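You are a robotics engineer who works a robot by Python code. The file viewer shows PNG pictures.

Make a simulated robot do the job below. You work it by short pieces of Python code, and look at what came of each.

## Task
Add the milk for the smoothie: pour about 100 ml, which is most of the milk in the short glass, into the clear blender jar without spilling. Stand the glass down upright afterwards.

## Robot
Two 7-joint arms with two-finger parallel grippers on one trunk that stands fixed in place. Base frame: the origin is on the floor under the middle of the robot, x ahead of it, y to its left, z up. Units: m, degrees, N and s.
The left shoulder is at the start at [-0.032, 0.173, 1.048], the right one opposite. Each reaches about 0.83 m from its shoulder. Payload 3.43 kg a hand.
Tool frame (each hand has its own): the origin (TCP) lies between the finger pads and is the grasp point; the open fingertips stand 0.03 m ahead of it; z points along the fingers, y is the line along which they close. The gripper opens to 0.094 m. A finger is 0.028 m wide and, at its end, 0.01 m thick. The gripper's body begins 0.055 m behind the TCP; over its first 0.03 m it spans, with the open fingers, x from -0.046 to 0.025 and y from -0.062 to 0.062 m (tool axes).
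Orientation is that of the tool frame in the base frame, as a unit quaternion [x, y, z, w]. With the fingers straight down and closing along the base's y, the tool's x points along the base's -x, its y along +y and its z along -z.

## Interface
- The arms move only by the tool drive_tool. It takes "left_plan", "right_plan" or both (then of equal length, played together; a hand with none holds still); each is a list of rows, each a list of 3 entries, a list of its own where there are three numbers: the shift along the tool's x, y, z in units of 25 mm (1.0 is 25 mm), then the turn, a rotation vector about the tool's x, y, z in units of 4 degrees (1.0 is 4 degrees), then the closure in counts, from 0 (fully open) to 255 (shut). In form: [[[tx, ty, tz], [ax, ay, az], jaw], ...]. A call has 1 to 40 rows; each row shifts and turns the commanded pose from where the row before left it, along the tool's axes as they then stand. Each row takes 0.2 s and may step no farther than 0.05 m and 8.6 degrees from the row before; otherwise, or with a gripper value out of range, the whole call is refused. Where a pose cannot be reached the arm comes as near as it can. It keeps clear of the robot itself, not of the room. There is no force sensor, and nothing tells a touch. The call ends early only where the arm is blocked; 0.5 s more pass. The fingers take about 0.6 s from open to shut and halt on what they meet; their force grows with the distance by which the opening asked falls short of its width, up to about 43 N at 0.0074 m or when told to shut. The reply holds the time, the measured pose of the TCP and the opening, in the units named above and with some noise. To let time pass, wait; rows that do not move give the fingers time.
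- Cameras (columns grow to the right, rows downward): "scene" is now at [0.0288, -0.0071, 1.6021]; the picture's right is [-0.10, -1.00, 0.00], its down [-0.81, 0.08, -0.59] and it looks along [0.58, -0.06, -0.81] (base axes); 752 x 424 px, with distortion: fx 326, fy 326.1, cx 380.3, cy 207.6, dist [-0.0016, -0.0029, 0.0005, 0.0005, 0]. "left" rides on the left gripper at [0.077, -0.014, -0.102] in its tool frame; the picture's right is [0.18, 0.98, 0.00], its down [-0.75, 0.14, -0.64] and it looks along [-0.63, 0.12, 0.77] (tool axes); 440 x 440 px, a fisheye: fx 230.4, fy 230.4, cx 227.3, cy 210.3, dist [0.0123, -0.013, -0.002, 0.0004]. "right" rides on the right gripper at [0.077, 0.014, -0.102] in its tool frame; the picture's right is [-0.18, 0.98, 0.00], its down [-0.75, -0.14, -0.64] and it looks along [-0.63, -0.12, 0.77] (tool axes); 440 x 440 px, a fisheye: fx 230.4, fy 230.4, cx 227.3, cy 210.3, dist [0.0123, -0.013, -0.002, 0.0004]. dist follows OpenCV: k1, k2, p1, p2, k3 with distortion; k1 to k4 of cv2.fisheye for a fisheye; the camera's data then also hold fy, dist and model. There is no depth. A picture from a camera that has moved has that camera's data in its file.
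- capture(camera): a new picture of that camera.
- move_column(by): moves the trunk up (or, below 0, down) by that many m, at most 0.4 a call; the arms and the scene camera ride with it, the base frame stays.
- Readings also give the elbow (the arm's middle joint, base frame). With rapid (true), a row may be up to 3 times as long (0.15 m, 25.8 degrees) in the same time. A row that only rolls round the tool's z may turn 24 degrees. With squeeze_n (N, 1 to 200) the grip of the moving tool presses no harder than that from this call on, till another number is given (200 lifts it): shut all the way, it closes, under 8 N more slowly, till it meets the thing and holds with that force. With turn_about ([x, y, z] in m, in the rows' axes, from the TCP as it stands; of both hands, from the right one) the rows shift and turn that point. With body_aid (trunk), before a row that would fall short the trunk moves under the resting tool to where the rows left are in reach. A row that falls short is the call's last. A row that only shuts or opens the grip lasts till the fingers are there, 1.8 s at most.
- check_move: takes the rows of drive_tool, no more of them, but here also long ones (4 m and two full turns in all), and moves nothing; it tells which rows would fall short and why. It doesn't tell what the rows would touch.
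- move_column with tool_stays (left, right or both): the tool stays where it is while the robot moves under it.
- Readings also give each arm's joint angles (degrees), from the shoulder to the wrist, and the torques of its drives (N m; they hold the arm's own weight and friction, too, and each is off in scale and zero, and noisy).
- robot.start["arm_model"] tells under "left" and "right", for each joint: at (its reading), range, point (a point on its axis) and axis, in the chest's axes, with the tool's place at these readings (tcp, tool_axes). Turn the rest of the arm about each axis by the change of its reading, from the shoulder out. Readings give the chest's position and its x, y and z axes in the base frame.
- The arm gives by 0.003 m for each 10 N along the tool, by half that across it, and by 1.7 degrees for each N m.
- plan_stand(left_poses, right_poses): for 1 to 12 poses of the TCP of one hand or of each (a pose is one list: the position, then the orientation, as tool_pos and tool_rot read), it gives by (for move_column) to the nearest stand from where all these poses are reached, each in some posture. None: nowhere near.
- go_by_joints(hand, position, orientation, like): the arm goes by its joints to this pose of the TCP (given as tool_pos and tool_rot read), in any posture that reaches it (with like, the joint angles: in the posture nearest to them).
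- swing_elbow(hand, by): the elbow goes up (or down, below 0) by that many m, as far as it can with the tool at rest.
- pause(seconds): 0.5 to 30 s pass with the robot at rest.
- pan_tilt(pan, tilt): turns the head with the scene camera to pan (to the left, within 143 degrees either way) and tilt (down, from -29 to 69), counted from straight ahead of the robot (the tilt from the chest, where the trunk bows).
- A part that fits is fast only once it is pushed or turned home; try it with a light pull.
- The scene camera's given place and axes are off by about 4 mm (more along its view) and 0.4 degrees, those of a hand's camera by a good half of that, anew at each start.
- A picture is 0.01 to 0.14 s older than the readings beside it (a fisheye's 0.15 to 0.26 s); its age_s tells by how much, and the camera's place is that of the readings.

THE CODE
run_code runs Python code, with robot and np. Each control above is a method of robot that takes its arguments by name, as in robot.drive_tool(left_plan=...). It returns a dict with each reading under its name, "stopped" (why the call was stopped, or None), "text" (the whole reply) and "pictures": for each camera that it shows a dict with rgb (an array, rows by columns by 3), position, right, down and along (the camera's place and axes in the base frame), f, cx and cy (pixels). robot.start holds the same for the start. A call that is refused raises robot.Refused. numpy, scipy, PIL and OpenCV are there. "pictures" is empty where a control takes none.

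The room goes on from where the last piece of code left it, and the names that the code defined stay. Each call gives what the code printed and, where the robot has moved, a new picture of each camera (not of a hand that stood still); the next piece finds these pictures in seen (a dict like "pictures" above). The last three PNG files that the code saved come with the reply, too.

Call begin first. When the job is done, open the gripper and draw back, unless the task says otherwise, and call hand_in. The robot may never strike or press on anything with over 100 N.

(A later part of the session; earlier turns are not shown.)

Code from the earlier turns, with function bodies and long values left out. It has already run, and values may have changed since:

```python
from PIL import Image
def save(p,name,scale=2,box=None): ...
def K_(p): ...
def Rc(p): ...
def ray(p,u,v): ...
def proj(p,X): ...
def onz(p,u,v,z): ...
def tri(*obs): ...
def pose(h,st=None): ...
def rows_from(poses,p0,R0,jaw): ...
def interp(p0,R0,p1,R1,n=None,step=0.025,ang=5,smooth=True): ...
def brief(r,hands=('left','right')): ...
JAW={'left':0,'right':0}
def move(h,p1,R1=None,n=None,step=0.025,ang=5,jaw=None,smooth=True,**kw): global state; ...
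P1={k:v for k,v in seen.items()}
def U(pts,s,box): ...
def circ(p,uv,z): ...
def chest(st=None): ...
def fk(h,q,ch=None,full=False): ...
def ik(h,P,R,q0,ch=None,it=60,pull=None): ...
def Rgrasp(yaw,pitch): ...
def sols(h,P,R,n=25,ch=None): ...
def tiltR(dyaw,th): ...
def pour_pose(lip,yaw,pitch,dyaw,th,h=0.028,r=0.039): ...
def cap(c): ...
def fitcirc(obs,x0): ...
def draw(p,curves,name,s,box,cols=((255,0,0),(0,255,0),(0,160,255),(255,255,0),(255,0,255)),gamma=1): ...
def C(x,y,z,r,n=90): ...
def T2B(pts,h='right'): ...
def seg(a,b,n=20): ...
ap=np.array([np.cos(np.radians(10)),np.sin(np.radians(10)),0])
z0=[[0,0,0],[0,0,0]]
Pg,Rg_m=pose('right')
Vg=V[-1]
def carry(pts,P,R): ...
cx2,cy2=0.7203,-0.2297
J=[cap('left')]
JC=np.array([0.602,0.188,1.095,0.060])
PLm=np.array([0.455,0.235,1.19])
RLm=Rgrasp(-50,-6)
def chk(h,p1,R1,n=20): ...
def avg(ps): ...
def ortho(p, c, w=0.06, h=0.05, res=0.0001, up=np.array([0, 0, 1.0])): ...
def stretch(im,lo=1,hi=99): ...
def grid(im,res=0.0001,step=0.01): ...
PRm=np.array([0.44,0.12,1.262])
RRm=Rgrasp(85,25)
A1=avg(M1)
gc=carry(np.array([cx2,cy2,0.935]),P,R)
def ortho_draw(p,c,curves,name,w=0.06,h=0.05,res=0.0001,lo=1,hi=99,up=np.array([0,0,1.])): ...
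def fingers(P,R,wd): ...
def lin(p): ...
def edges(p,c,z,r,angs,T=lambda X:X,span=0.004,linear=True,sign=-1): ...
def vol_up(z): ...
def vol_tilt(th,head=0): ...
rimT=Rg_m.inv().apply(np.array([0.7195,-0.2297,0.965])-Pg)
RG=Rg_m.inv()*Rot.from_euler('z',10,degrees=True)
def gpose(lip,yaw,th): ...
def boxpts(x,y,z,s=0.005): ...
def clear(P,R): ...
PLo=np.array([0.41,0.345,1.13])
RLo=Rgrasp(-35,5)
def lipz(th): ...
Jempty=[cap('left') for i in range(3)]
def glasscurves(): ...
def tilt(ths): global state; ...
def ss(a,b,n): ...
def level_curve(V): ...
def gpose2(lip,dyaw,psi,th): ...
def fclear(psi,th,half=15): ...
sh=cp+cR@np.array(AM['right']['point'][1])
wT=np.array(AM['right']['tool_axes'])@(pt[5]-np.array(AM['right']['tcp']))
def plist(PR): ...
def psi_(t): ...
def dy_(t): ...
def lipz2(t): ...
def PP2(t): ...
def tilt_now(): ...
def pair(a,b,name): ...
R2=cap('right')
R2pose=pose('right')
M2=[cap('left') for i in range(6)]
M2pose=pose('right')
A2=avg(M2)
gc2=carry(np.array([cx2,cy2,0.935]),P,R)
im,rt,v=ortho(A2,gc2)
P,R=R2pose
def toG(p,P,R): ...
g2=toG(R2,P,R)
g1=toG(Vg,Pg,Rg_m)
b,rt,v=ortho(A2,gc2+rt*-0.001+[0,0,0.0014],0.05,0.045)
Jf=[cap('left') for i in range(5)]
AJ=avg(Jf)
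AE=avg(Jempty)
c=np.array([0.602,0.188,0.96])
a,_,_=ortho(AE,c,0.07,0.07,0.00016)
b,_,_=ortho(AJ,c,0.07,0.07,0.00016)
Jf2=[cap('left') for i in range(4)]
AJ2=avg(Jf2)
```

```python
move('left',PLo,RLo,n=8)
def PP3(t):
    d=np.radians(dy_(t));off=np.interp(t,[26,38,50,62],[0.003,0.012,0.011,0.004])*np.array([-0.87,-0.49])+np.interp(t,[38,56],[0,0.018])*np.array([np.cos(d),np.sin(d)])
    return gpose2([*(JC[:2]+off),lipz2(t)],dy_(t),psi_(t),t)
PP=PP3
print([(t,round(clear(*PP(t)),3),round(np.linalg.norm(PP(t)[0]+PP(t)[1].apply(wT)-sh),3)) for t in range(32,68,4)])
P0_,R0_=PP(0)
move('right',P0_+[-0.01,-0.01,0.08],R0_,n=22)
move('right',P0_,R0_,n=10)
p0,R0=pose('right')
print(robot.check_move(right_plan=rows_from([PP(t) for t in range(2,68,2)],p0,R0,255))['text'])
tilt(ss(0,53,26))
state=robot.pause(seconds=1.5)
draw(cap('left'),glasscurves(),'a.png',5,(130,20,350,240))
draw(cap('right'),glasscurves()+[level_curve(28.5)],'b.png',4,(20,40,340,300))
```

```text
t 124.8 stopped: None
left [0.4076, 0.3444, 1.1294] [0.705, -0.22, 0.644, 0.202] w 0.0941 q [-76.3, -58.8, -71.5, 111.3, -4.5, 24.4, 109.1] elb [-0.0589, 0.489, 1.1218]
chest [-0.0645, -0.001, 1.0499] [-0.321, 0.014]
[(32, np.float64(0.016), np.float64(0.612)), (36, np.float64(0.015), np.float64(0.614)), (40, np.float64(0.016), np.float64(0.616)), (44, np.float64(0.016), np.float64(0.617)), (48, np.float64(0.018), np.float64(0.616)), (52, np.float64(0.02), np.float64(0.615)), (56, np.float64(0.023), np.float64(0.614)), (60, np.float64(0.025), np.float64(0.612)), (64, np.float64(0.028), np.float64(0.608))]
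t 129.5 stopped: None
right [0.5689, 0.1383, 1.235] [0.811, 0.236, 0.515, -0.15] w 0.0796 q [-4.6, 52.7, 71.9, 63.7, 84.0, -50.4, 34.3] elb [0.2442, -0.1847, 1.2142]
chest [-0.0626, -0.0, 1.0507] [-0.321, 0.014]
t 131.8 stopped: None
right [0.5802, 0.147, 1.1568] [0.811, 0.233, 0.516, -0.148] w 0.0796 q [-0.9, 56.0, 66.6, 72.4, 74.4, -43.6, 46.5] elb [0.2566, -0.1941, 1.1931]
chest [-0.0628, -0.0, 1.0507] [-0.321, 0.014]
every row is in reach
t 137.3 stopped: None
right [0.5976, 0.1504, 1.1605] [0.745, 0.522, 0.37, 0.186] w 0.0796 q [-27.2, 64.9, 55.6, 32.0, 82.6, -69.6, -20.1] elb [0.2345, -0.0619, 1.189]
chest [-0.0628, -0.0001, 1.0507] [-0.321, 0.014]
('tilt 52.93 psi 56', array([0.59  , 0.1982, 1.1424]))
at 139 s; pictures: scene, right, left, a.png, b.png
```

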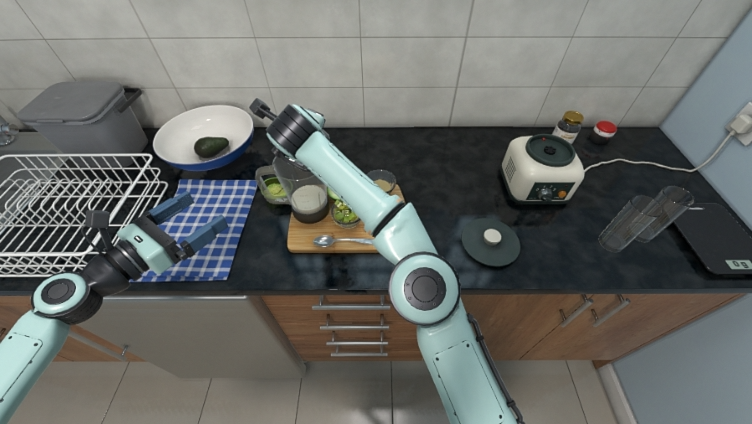

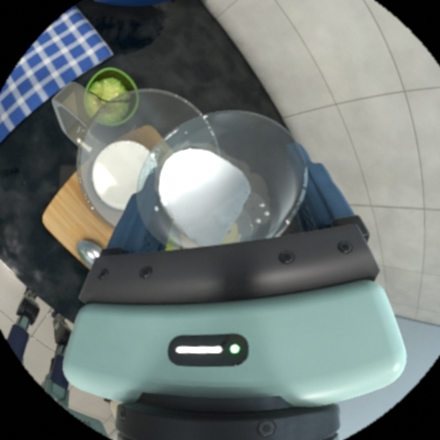

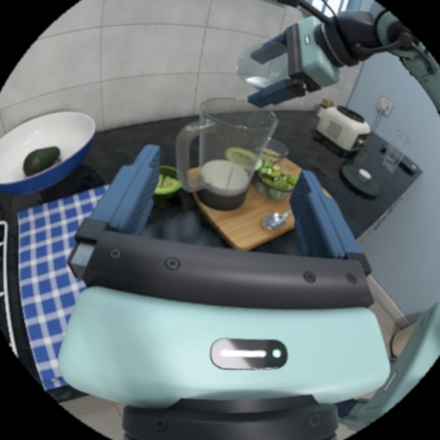

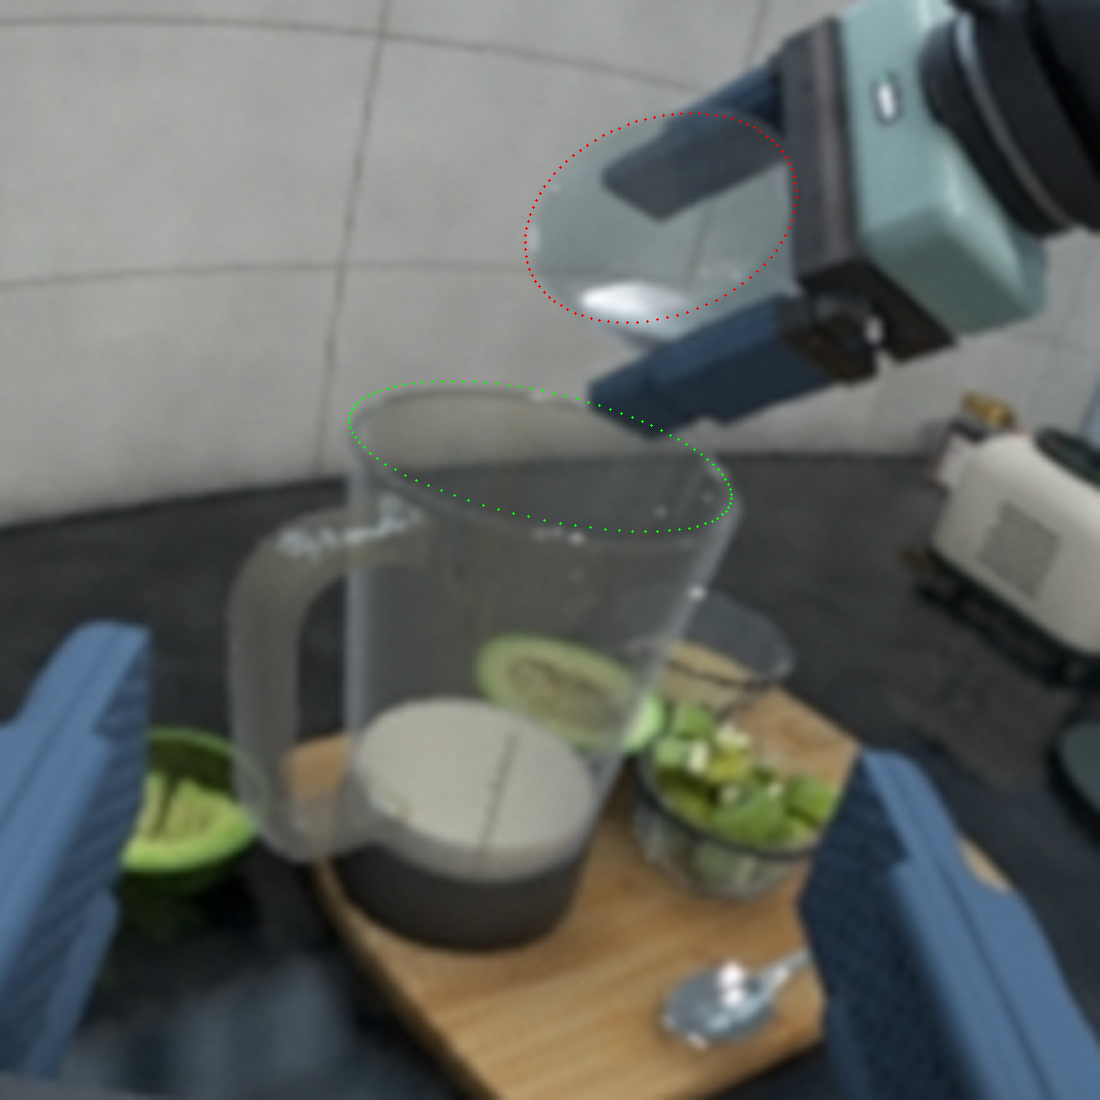

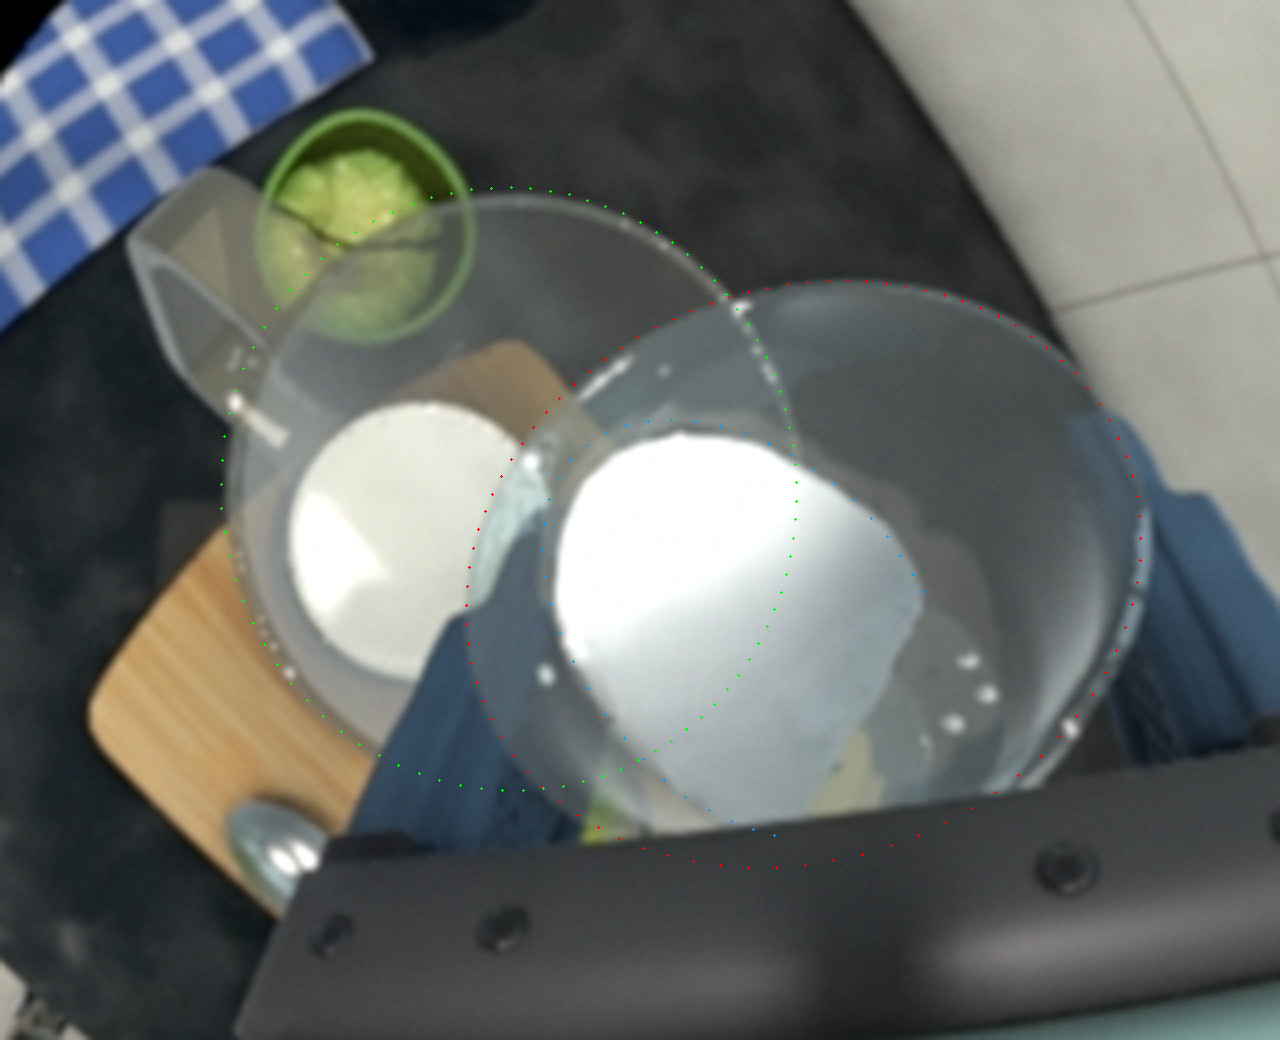

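```python
tilt([53.8,55.3,57,58.7,60.3,61.7,62.6,63])
S3=[cap('left'),cap('right')]
state=robot.pause(seconds=0.7);print(tilt_now())
S4=[cap('left'),cap('right')]
lc=level_curve(23);gcv=glasscurves()
tilt([61.5,59,56.5,54.5,53.5,53])
state=robot.pause(seconds=2.5)
pair(draw(S3[0],[],None,4,(150,20,350,240)),draw(S4[0],[],None,4,(150,20,350,240)),'a.png')
pair(draw(S3[1],[],None,3.2,(50,50,320,280)),draw(S4[1],gcv+[lc],None,3.2,(50,50,320,280)),'b.png')
```

```text
t 140.8 stopped: None
right [0.6062, 0.1616, 1.1605] [0.669, 0.579, 0.392, 0.252] w 0.0796 q [-25.8, 64.2, 52.9, 37.9, 78.2, -63.7, -24.9] elb [0.2412, -0.0708, 1.1892]
chest [-0.0629, 0.0001, 1.0507] [-0.321, 0.014]
('tilt 63.18 psi 62', array([0.5919, 0.2036, 1.1342]))
('tilt 63.15 psi 62', array([0.5918, 0.2035, 1.1342]))
t 143.4 stopped: None
right [0.5998, 0.1516, 1.16] [0.741, 0.523, 0.375, 0.191] w 0.0796 q [-27.0, 64.9, 55.4, 32.0, 82.4, -68.6, -20.3] elb [0.2363, -0.0578, 1.1919]
chest [-0.0629, -0.0, 1.0507] [-0.321, 0.014]
('tilt 53.35 psi 57', array([0.5916, 0.1992, 1.1416]))
at 146 s; pictures: scene, right, a.png, b.png
```

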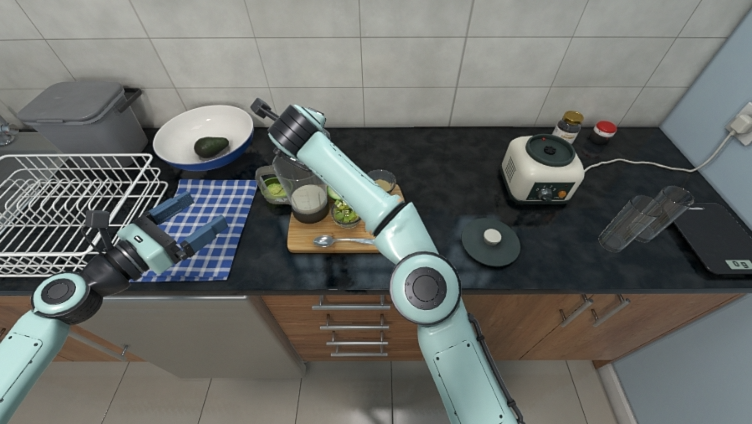

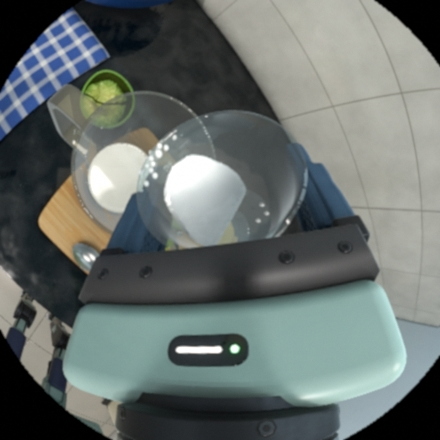

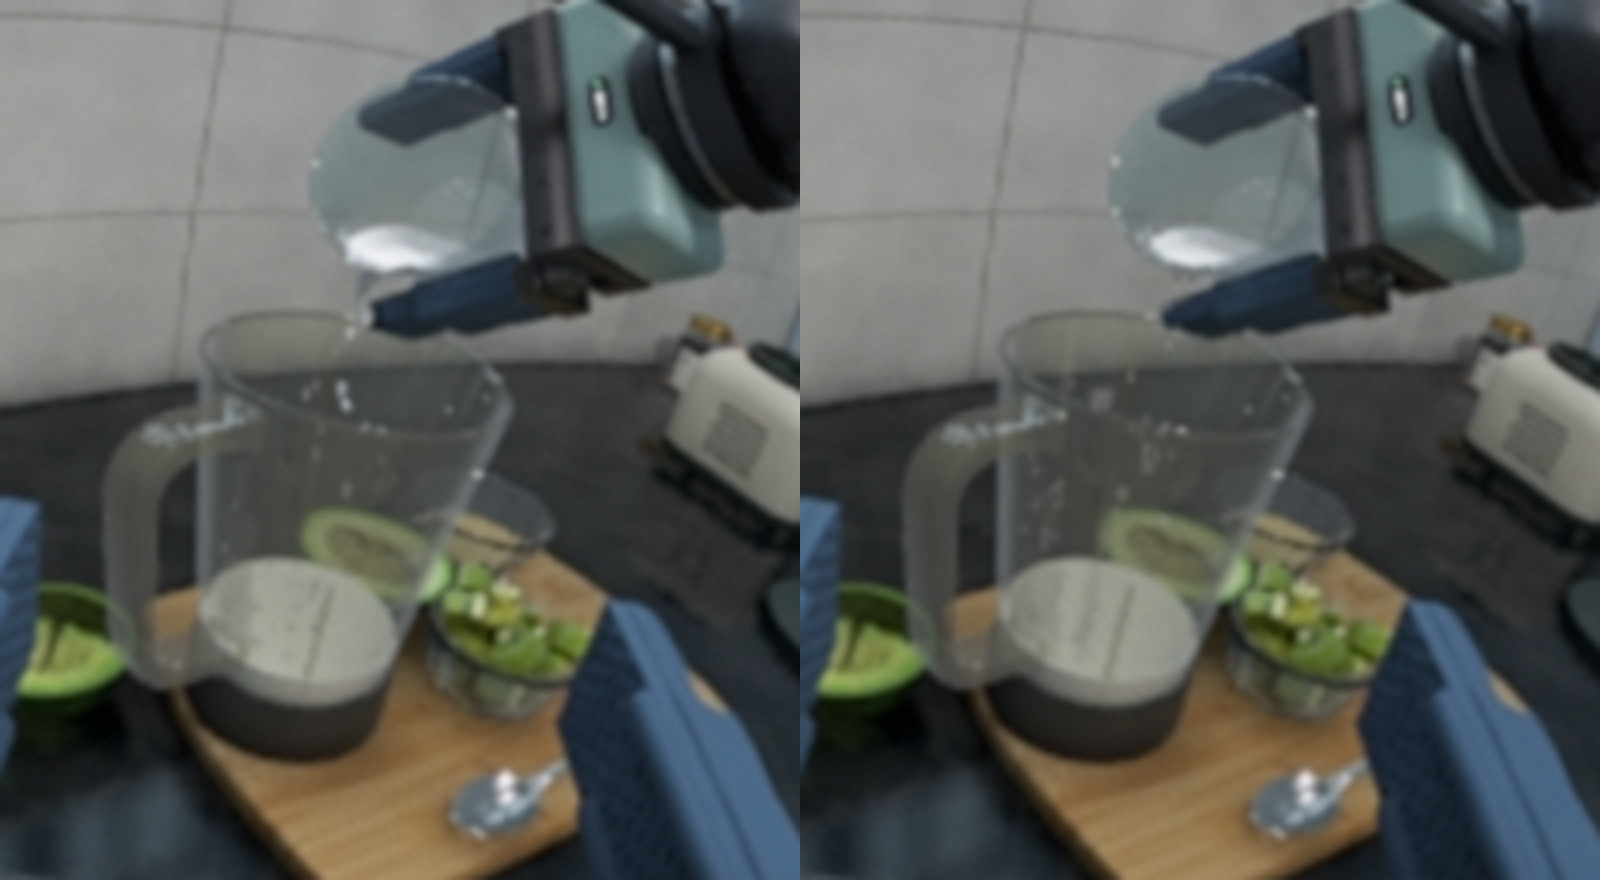

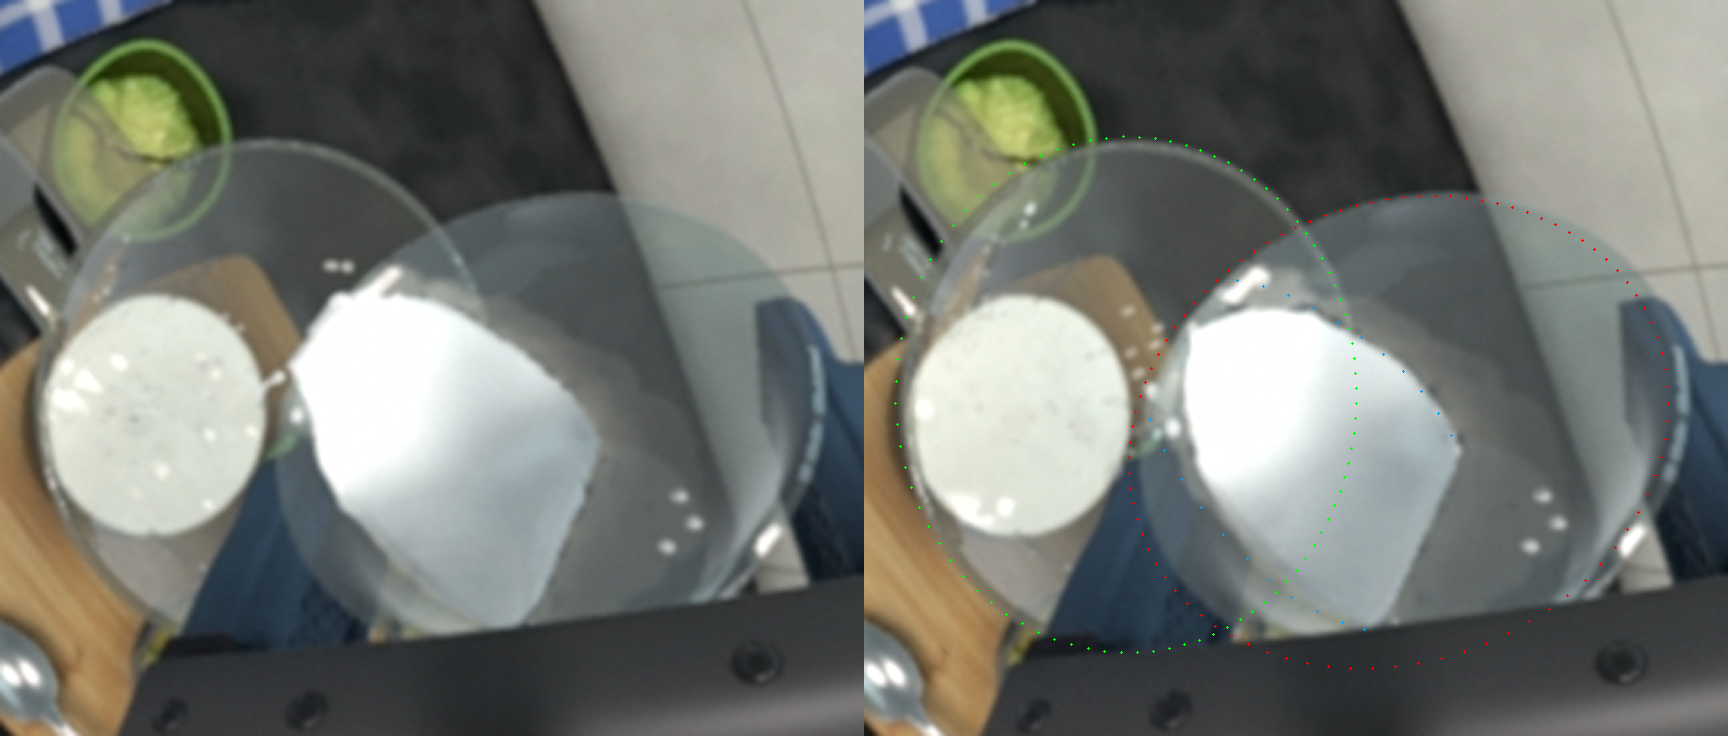

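```python
tilt(ss(53,0,22))
state=robot.pause(seconds=2)
P,R=pose('right')
move('right',P+[-0.02,-0.02,0.09],R,n=10)
move('right',PRm,RRm,n=22)
move('left',PLm,RLm,n=14)
state=robot.pause(seconds=2)
M3=[cap('left') for i in range(6)];M3pose=pose('right')
A3=avg(M3);P,R=M3pose
gc3=carry(np.array([cx2,cy2,0.935]),P,R)
a,rt,v=ortho(A2,gc2+[0,0,0.0014],0.05,0.045);b,rt,v=ortho(A3,gc3+[0,0,0.0014],0.05,0.045)
Image.fromarray(grid(np.hstack([stretch(a)[:,:900],stretch(b)[:,100:]]))).save('a.png');print(gc3,A3['position'])
```

```text
t 150.6 stopped: None
right [0.5779, 0.1462, 1.156] [0.811, 0.232, 0.517, -0.148] w 0.0796 q [-0.4, 56.0, 66.6, 73.5, 73.6, -43.5, 47.6] elb [0.2564, -0.1984, 1.1914]
chest [-0.0614, 0.0009, 1.051] [-0.321, 0.014]
('tilt 0.21 psi 182', array([0.5453, 0.1259, 1.1836]))
t 155.0 stopped: None
right [0.558, 0.1262, 1.2458] [0.811, 0.232, 0.517, -0.148] w 0.0796 q [-2.3, 49.2, 71.5, 68.0, 85.6, -50.2, 36.8] elb [0.2343, -0.2012, 1.2295]
chest [-0.0615, 0.001, 1.051] [-0.321, 0.014]
t 159.9 stopped: None
right [0.4414, 0.1198, 1.2629] [0.622, 0.567, 0.398, -0.365] w 0.0796 q [9.8, 61.7, 103.3, 66.9, 124.6, -67.2, -24.8] elb [0.2611, -0.2393, 1.1669]
chest [-0.0615, 0.0009, 1.051] [-0.321, 0.014]
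t 163.3 stopped: None
left [0.4535, 0.2356, 1.1902] [0.608, -0.282, 0.673, 0.313] w 0.0941 q [-98.3, -62.6, -72.2, 105.4, -3.2, 24.9, 108.1] elb [0.0443, 0.4828, 1.0968]
chest [-0.0611, 0.0009, 1.0514] [-0.321, 0.014]
[0.4402 0.1236 1.2606] [0.3947 0.3284 1.2577]
at 165 s; pictures: scene, right, left, a.png
```

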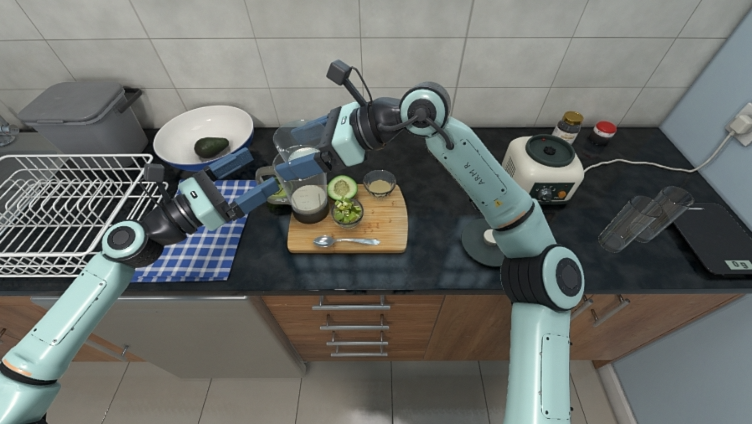

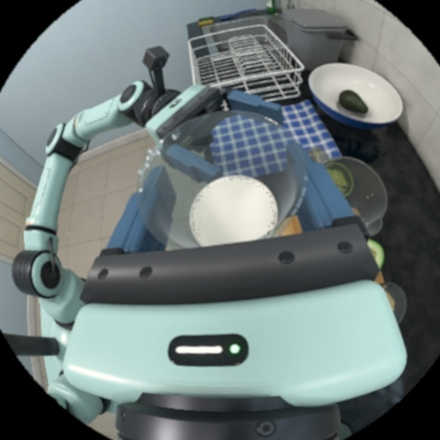

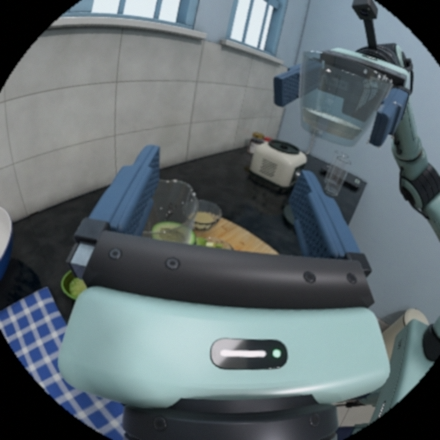

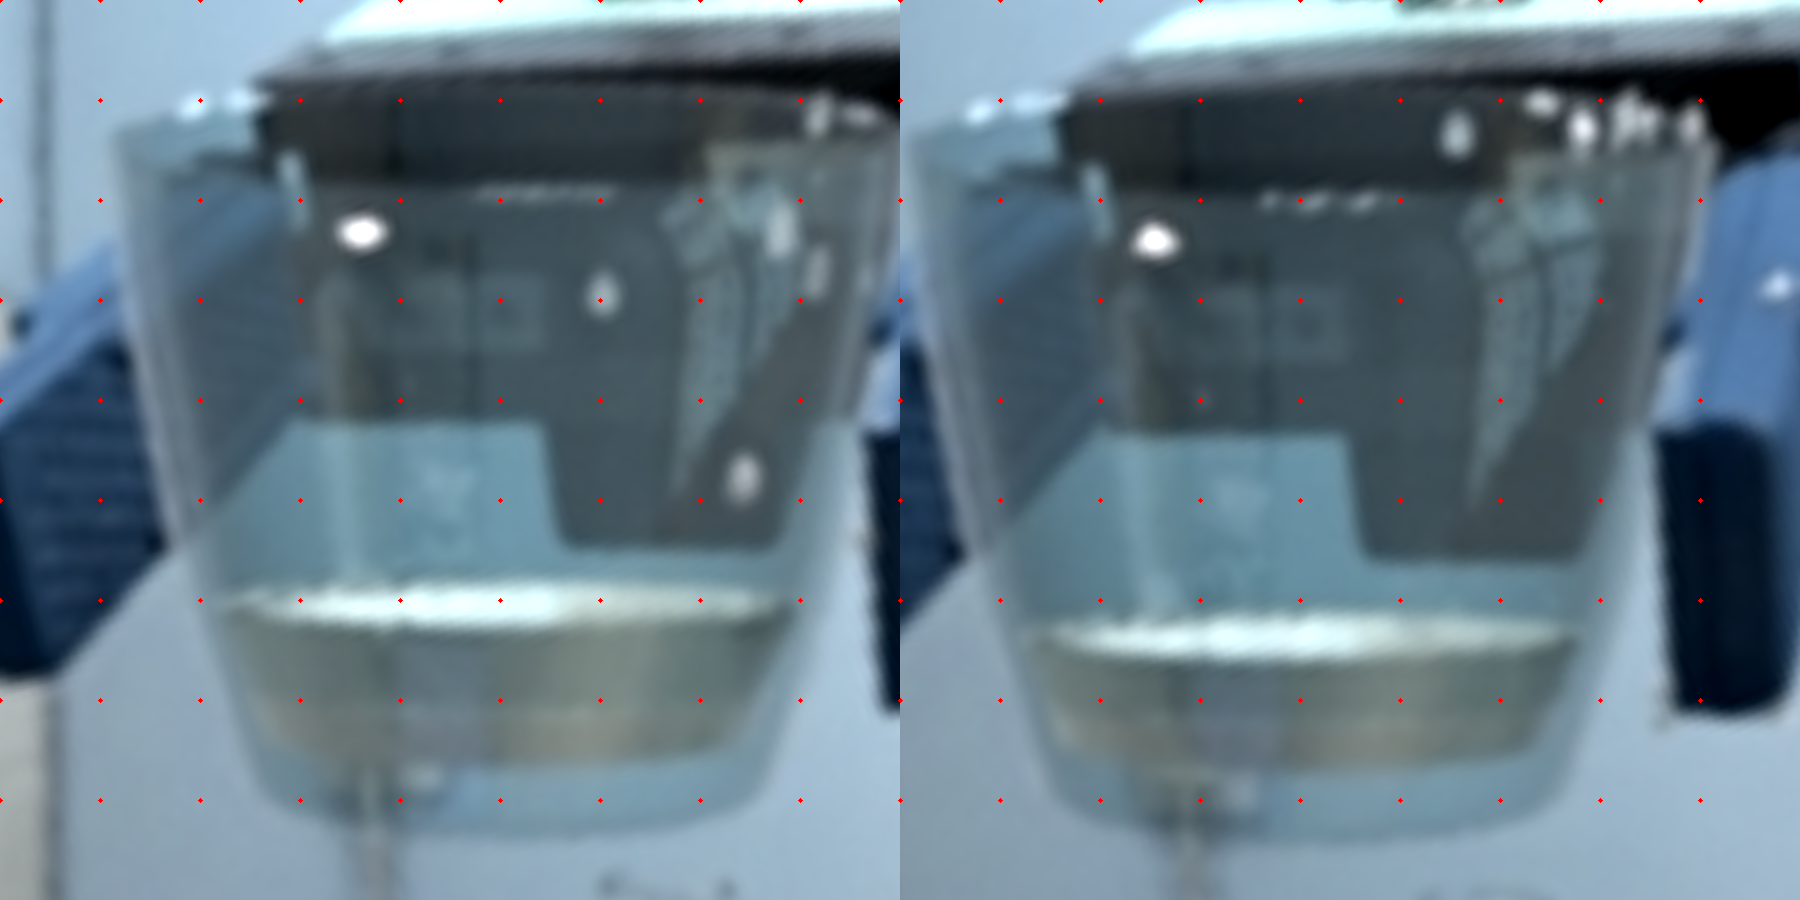

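```python
move('left',[0.36,0.37,1.18],Rgrasp(-35,10),n=12)
move('right',[0.56,-0.14,1.22],Rgrasp(15,25),n=26)
move('right',[0.70,-0.225,1.08],Rg_m,n=16)
move('right',Pg+[0,0,0.02],Rg_m,n=14)
state=robot.pause(seconds=1)
print(Pg,pose('right')[0],np.degrees((pose('right')[1]*Rg_m.inv()).as_rotvec()),state['right_joint torques'])
p=cap('right')
pair(draw(Vg,[],None,3.5,(110,80,340,270)),draw(p,[],None,3.5,(110,80,340,270)),'a.png')
```

```text
t 168.0 stopped: None
left [0.3604, 0.3685, 1.1795] [0.727, -0.23, 0.617, 0.194] w 0.0941 q [-65.0, -53.6, -61.1, 108.6, -3.1, 35.5, 115.9] elb [-0.0983, 0.4673, 1.1649]
chest [-0.0625, -0.0006, 1.0502] [-0.321, 0.014]
t 173.4 stopped: None
right [0.5596, -0.1392, 1.2189] [0.836, 0.113, 0.533, -0.072] w 0.0796 q [44.4, 35.4, 88.0, 90.4, 89.1, -42.4, 41.4] elb [0.1464, -0.3659, 1.2441]
chest [-0.0616, -0.0013, 1.0506] [-0.321, 0.014]
t 177.1 stopped: None
right [0.7002, -0.2265, 1.0832] [0.84, 0.073, 0.535, -0.046] w 0.0796 q [32.2, 58.7, 73.5, 61.5, 82.4, -33.0, 24.3] elb [0.2343, -0.3417, 1.1322]
chest [-0.0613, -0.0014, 1.0508] [-0.321, 0.014]
t 180.1 stopped: None
right [0.7168, -0.2298, 0.9571] [0.843, 0.073, 0.532, -0.047] w 0.0796 q [33.0, 69.1, 66.1, 59.7, 70.6, -22.3, 32.3] elb [0.2437, -0.3398, 1.0736]
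chest [-0.0614, -0.0014, 1.0508] [-0.321, 0.014]
[ 0.7171 -0.2315  0.9373] [ 0.717  -0.2296  0.9566] [ 0.0334  0.3203 -0.1025] [-6.29, -20.34, 7.76, -1.49, -0.32, 1.12, 0.01]
at 181 s; pictures: scene, right, left, a.png
```

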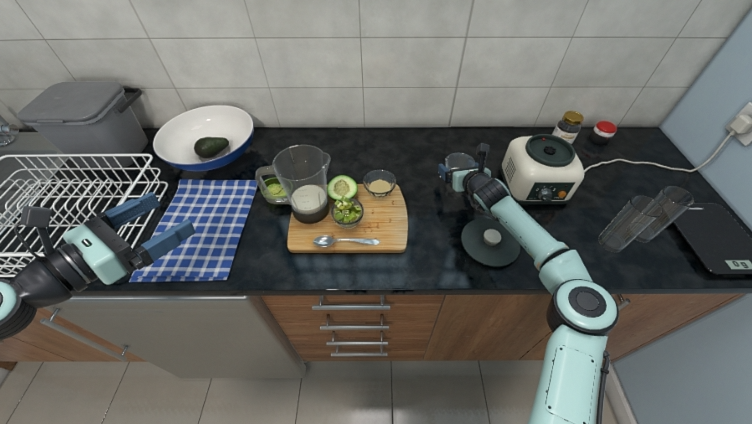

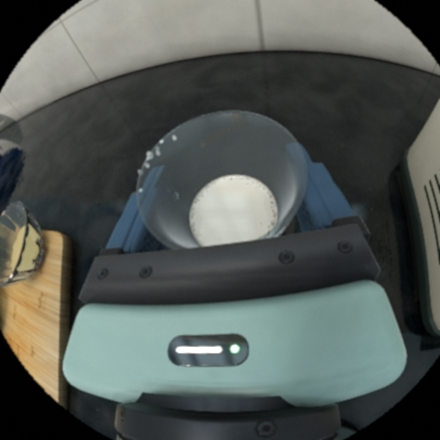

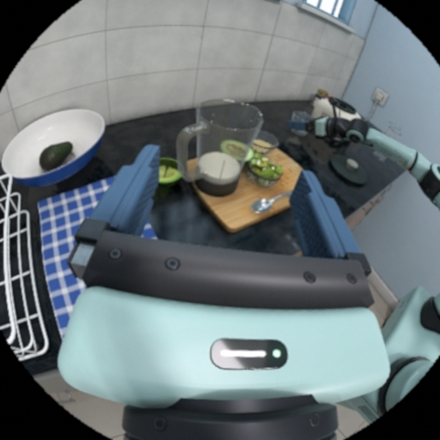

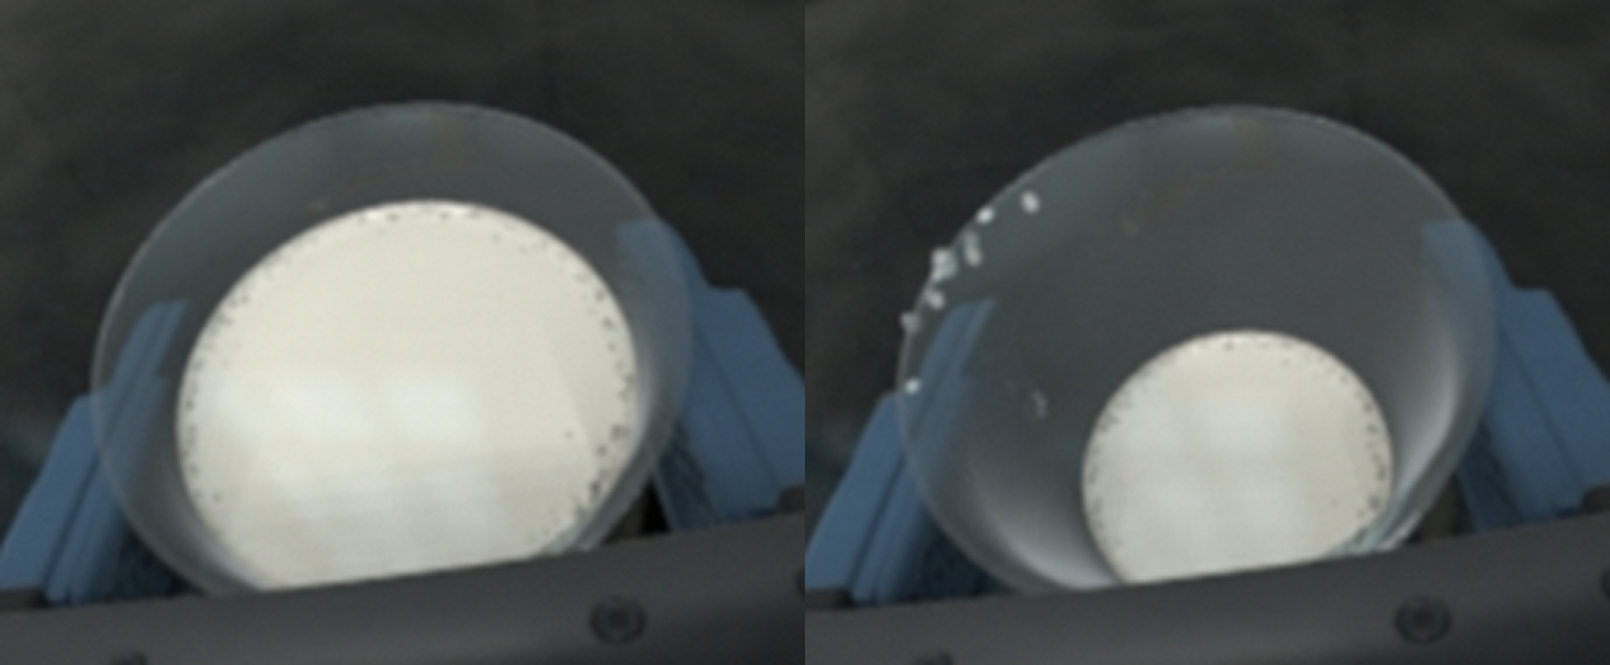

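```python
move('right',Pg+[0,0,0.004],Rg_m,n=8);state=robot.pause(seconds=0.5);print(pose('right')[0],state['right_joint torques'])
P,R=pose('right')
move('right',[P[0],P[1],Pg[2]-0.001],R,n=6);state=robot.pause(seconds=0.7);print(pose('right')[0],state['right_joint torques'])
```

```text
t 182.9 stopped: None
right [0.7169, -0.2325, 0.9402] [0.841, 0.073, 0.535, -0.046] w 0.0796 q [33.8, 71.5, 67.4, 59.3, 67.2, -21.4, 32.8] elb [0.2431, -0.3414, 1.058]
chest [-0.0617, -0.0014, 1.0504] [-0.321, 0.014]
[ 0.7169 -0.2325  0.9404] [-6.3, -20.87, 7.89, -1.01, -0.26, 1.14, 0.0]
t 184.7 stopped: None
right [0.7171, -0.2331, 0.9372] [0.84, 0.073, 0.536, -0.047] w 0.0796 q [33.9, 71.8, 67.3, 59.2, 66.7, -21.0, 33.2] elb [0.2464, -0.3421, 1.0548]
chest [-0.0631, 0.0006, 1.0508] [-0.321, 0.014]
[ 0.717  -0.2331  0.9371] [-4.8, -18.17, 5.97, -1.3, -0.22, 0.42, -0.03]
at 185 s; pictures: scene, right
```

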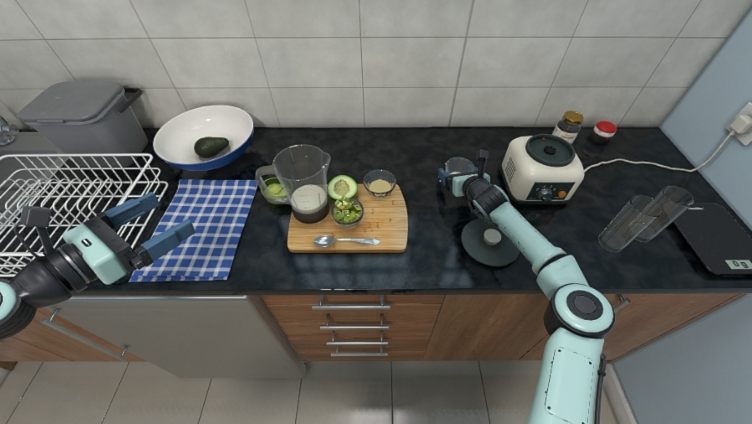

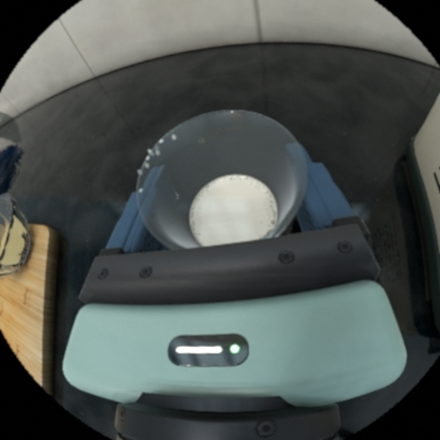

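```python
state=robot.drive_tool(right_plan=[z0+[j] for j in (60,48,40,32,24,12,0,0,0)]);JAW['right']=0
state=robot.pause(seconds=0.7);brief(state,('right',));print(state['right_joint torques'])
save(cap('right'),'a.png',4,(70,80,400,300))
```

```text
t 188.5 stopped: None
right [0.7181, -0.2336, 0.9368] [0.841, 0.074, 0.533, -0.046] w 0.094 q [33.6, 71.8, 66.9, 58.7, 68.1, -21.1, 31.8] elb [0.2481, -0.3379, 1.0553]
chest [-0.0627, 0.0004, 1.0508] [-0.321, 0.014]
[-5.8, -19.65, 7.19, -0.91, -0.22, 0.88, 0.01]
at 189 s; pictures: scene, right, a.png
```

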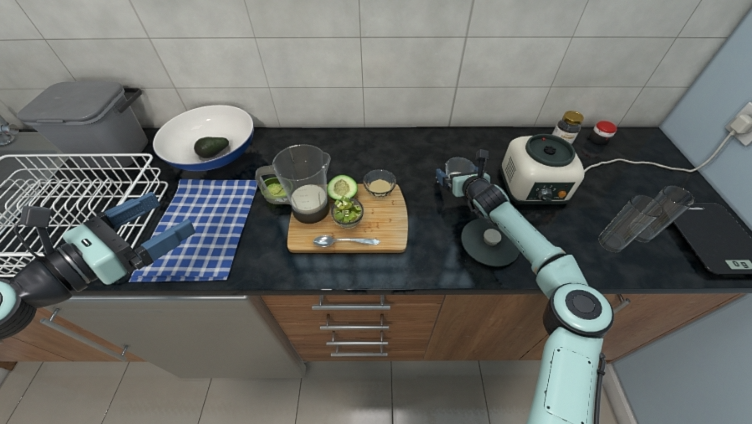

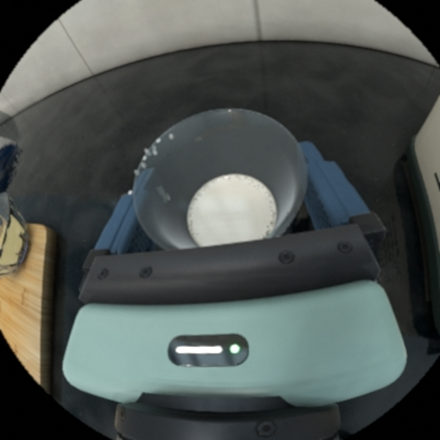

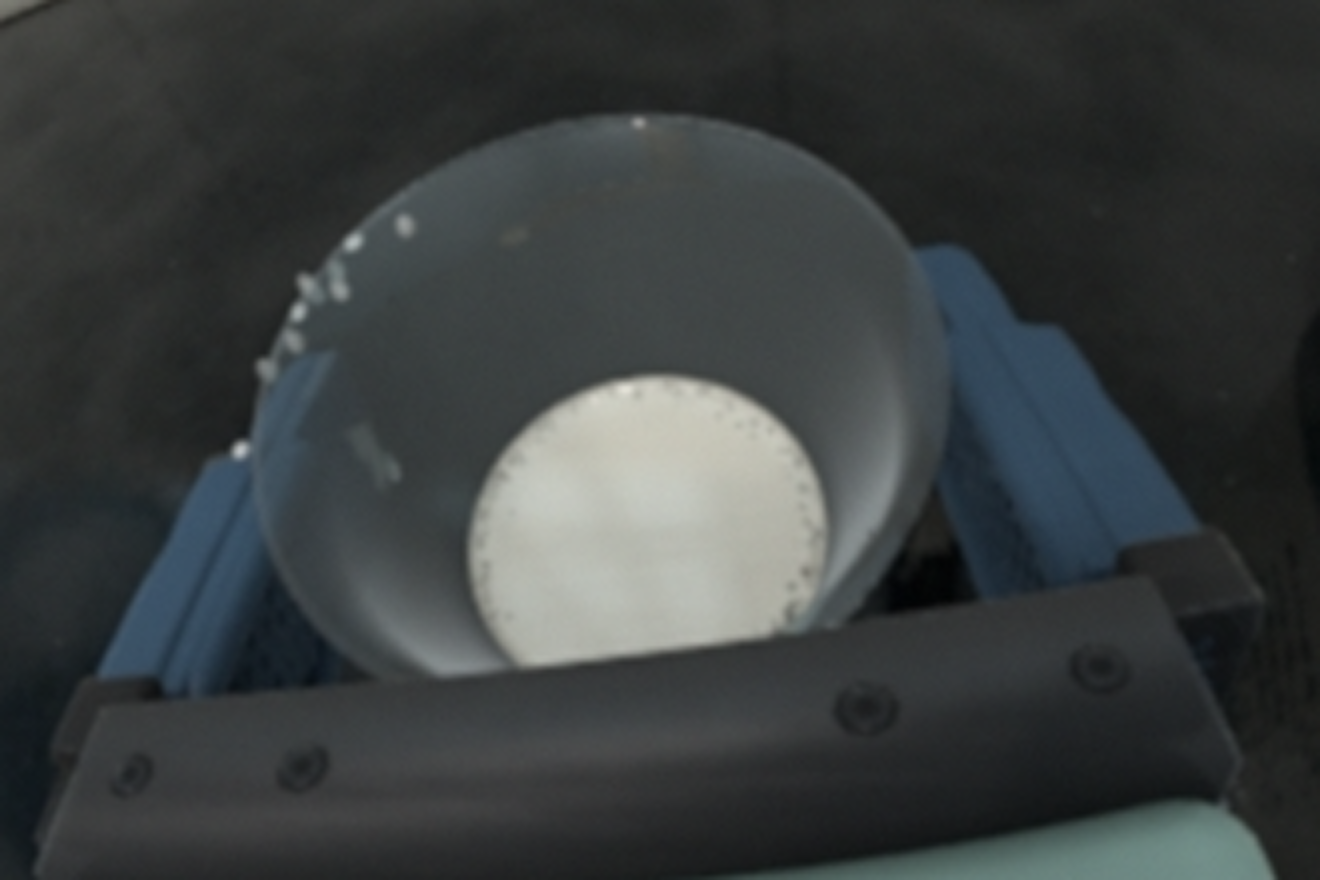

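```python
P,R=pose('right')
move('right',P-0.07*ap+[0,0.001,0.006],R,n=12)
move('right',[0.60,-0.25,1.10],R,n=12)
state=robot.pause(seconds=0.5)
save(cap('right'),'a.png',4,(120,60,360,260))
move('right',[0.55,-0.06,1.14],Rgrasp(60,30),n=16)
state=robot.pause(seconds=0.5)
save(cap('right'),'b.png',5,(90,30,370,270))
```

```text
t 191.3 stopped: None
right [0.6487, -0.2439, 0.9428] [0.841, 0.074, 0.533, -0.046] w 0.094 q [48.5, 68.1, 74.1, 83.8, 48.0, -28.2, 51.9] elb [0.1942, -0.4014, 1.0583]
chest [-0.0626, 0.0004, 1.0508] [-0.321, 0.014]
t 194.2 stopped: None
right [0.5971, -0.2497, 1.0993] [0.841, 0.074, 0.533, -0.046] w 0.094 q [55.2, 47.7, 83.7, 92.3, 73.8, -33.4, 43.7] elb [0.1466, -0.4138, 1.1711]
chest [-0.062, -0.0001, 1.0518] [-0.321, 0.014]
t 198.2 stopped: None
right [0.5499, -0.0601, 1.1401] [0.748, 0.434, 0.435, -0.251] w 0.094 q [35.9, 62.5, 98.4, 76.2, 118.7, -57.0, -24.3] elb [0.2268, -0.3586, 1.1199]
chest [-0.0619, -0.0, 1.0518] [-0.321, 0.014]
at 199 s; pictures: scene, right, a.png, b.png
```

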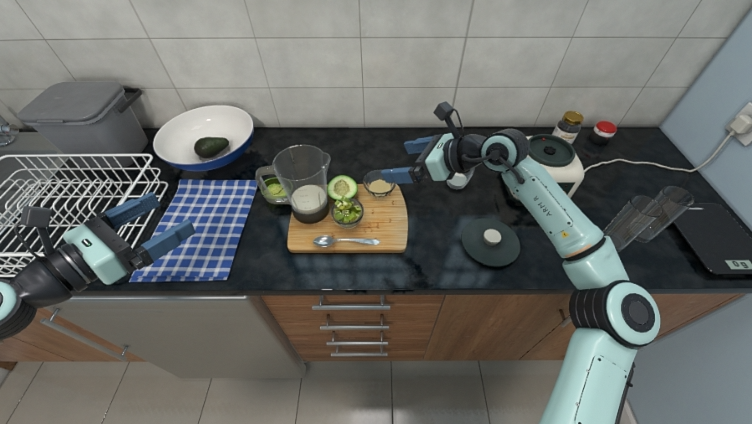

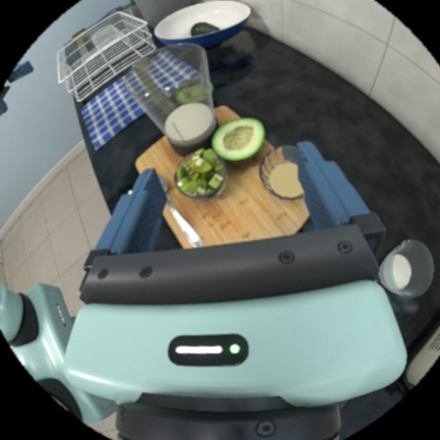

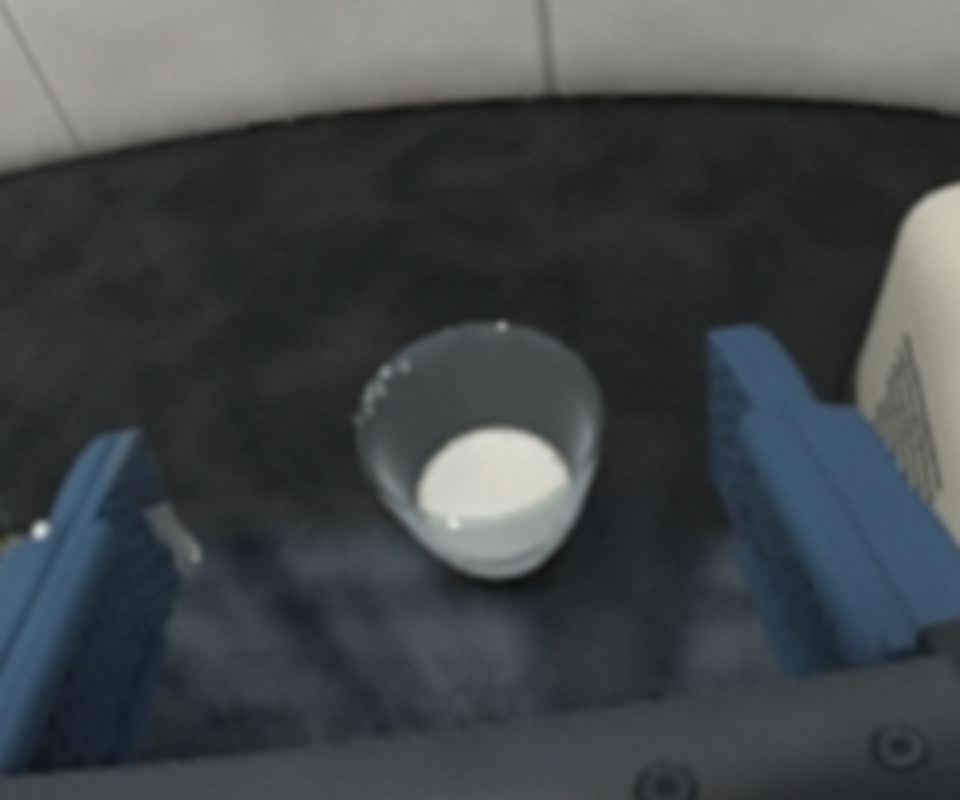

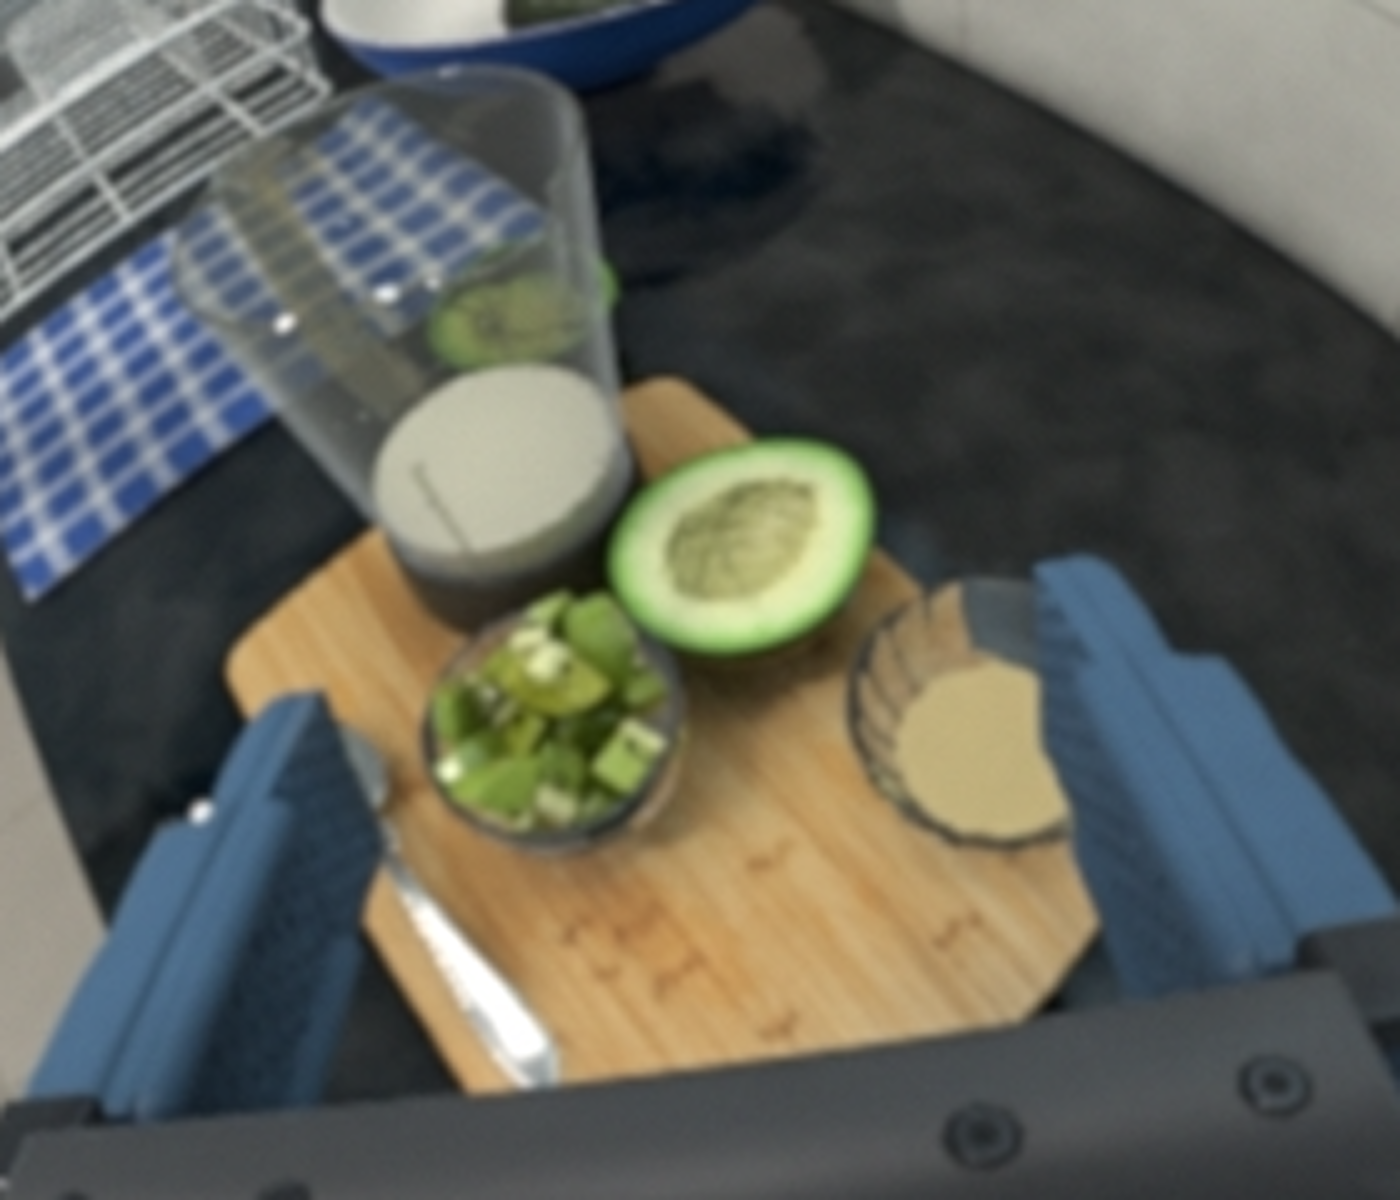

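```python
move('right',[0.45,-0.33,1.22],Rgrasp(10,25),n=20)
state=robot.pause(seconds=1.5)
f=cap('scene')
a=draw(P1['scene'],[],None,4,(230,110,610,280));b=draw(f,[],None,4,(230,110,610,280))
Image.fromarray(np.vstack([a,b])).save('a.png')
```

```text
t 203.0 stopped: None
right [0.4513, -0.3284, 1.2224] [0.841, 0.074, 0.534, -0.044] w 0.094 q [93.1, 43.1, 123.3, 103.8, 103.1, -43.8, 21.7] elb [-0.001, -0.4526, 1.21]
chest [-0.0618, -0.0001, 1.052] [-0.321, 0.014]
at 204 s; pictures: scene, right, a.png
```

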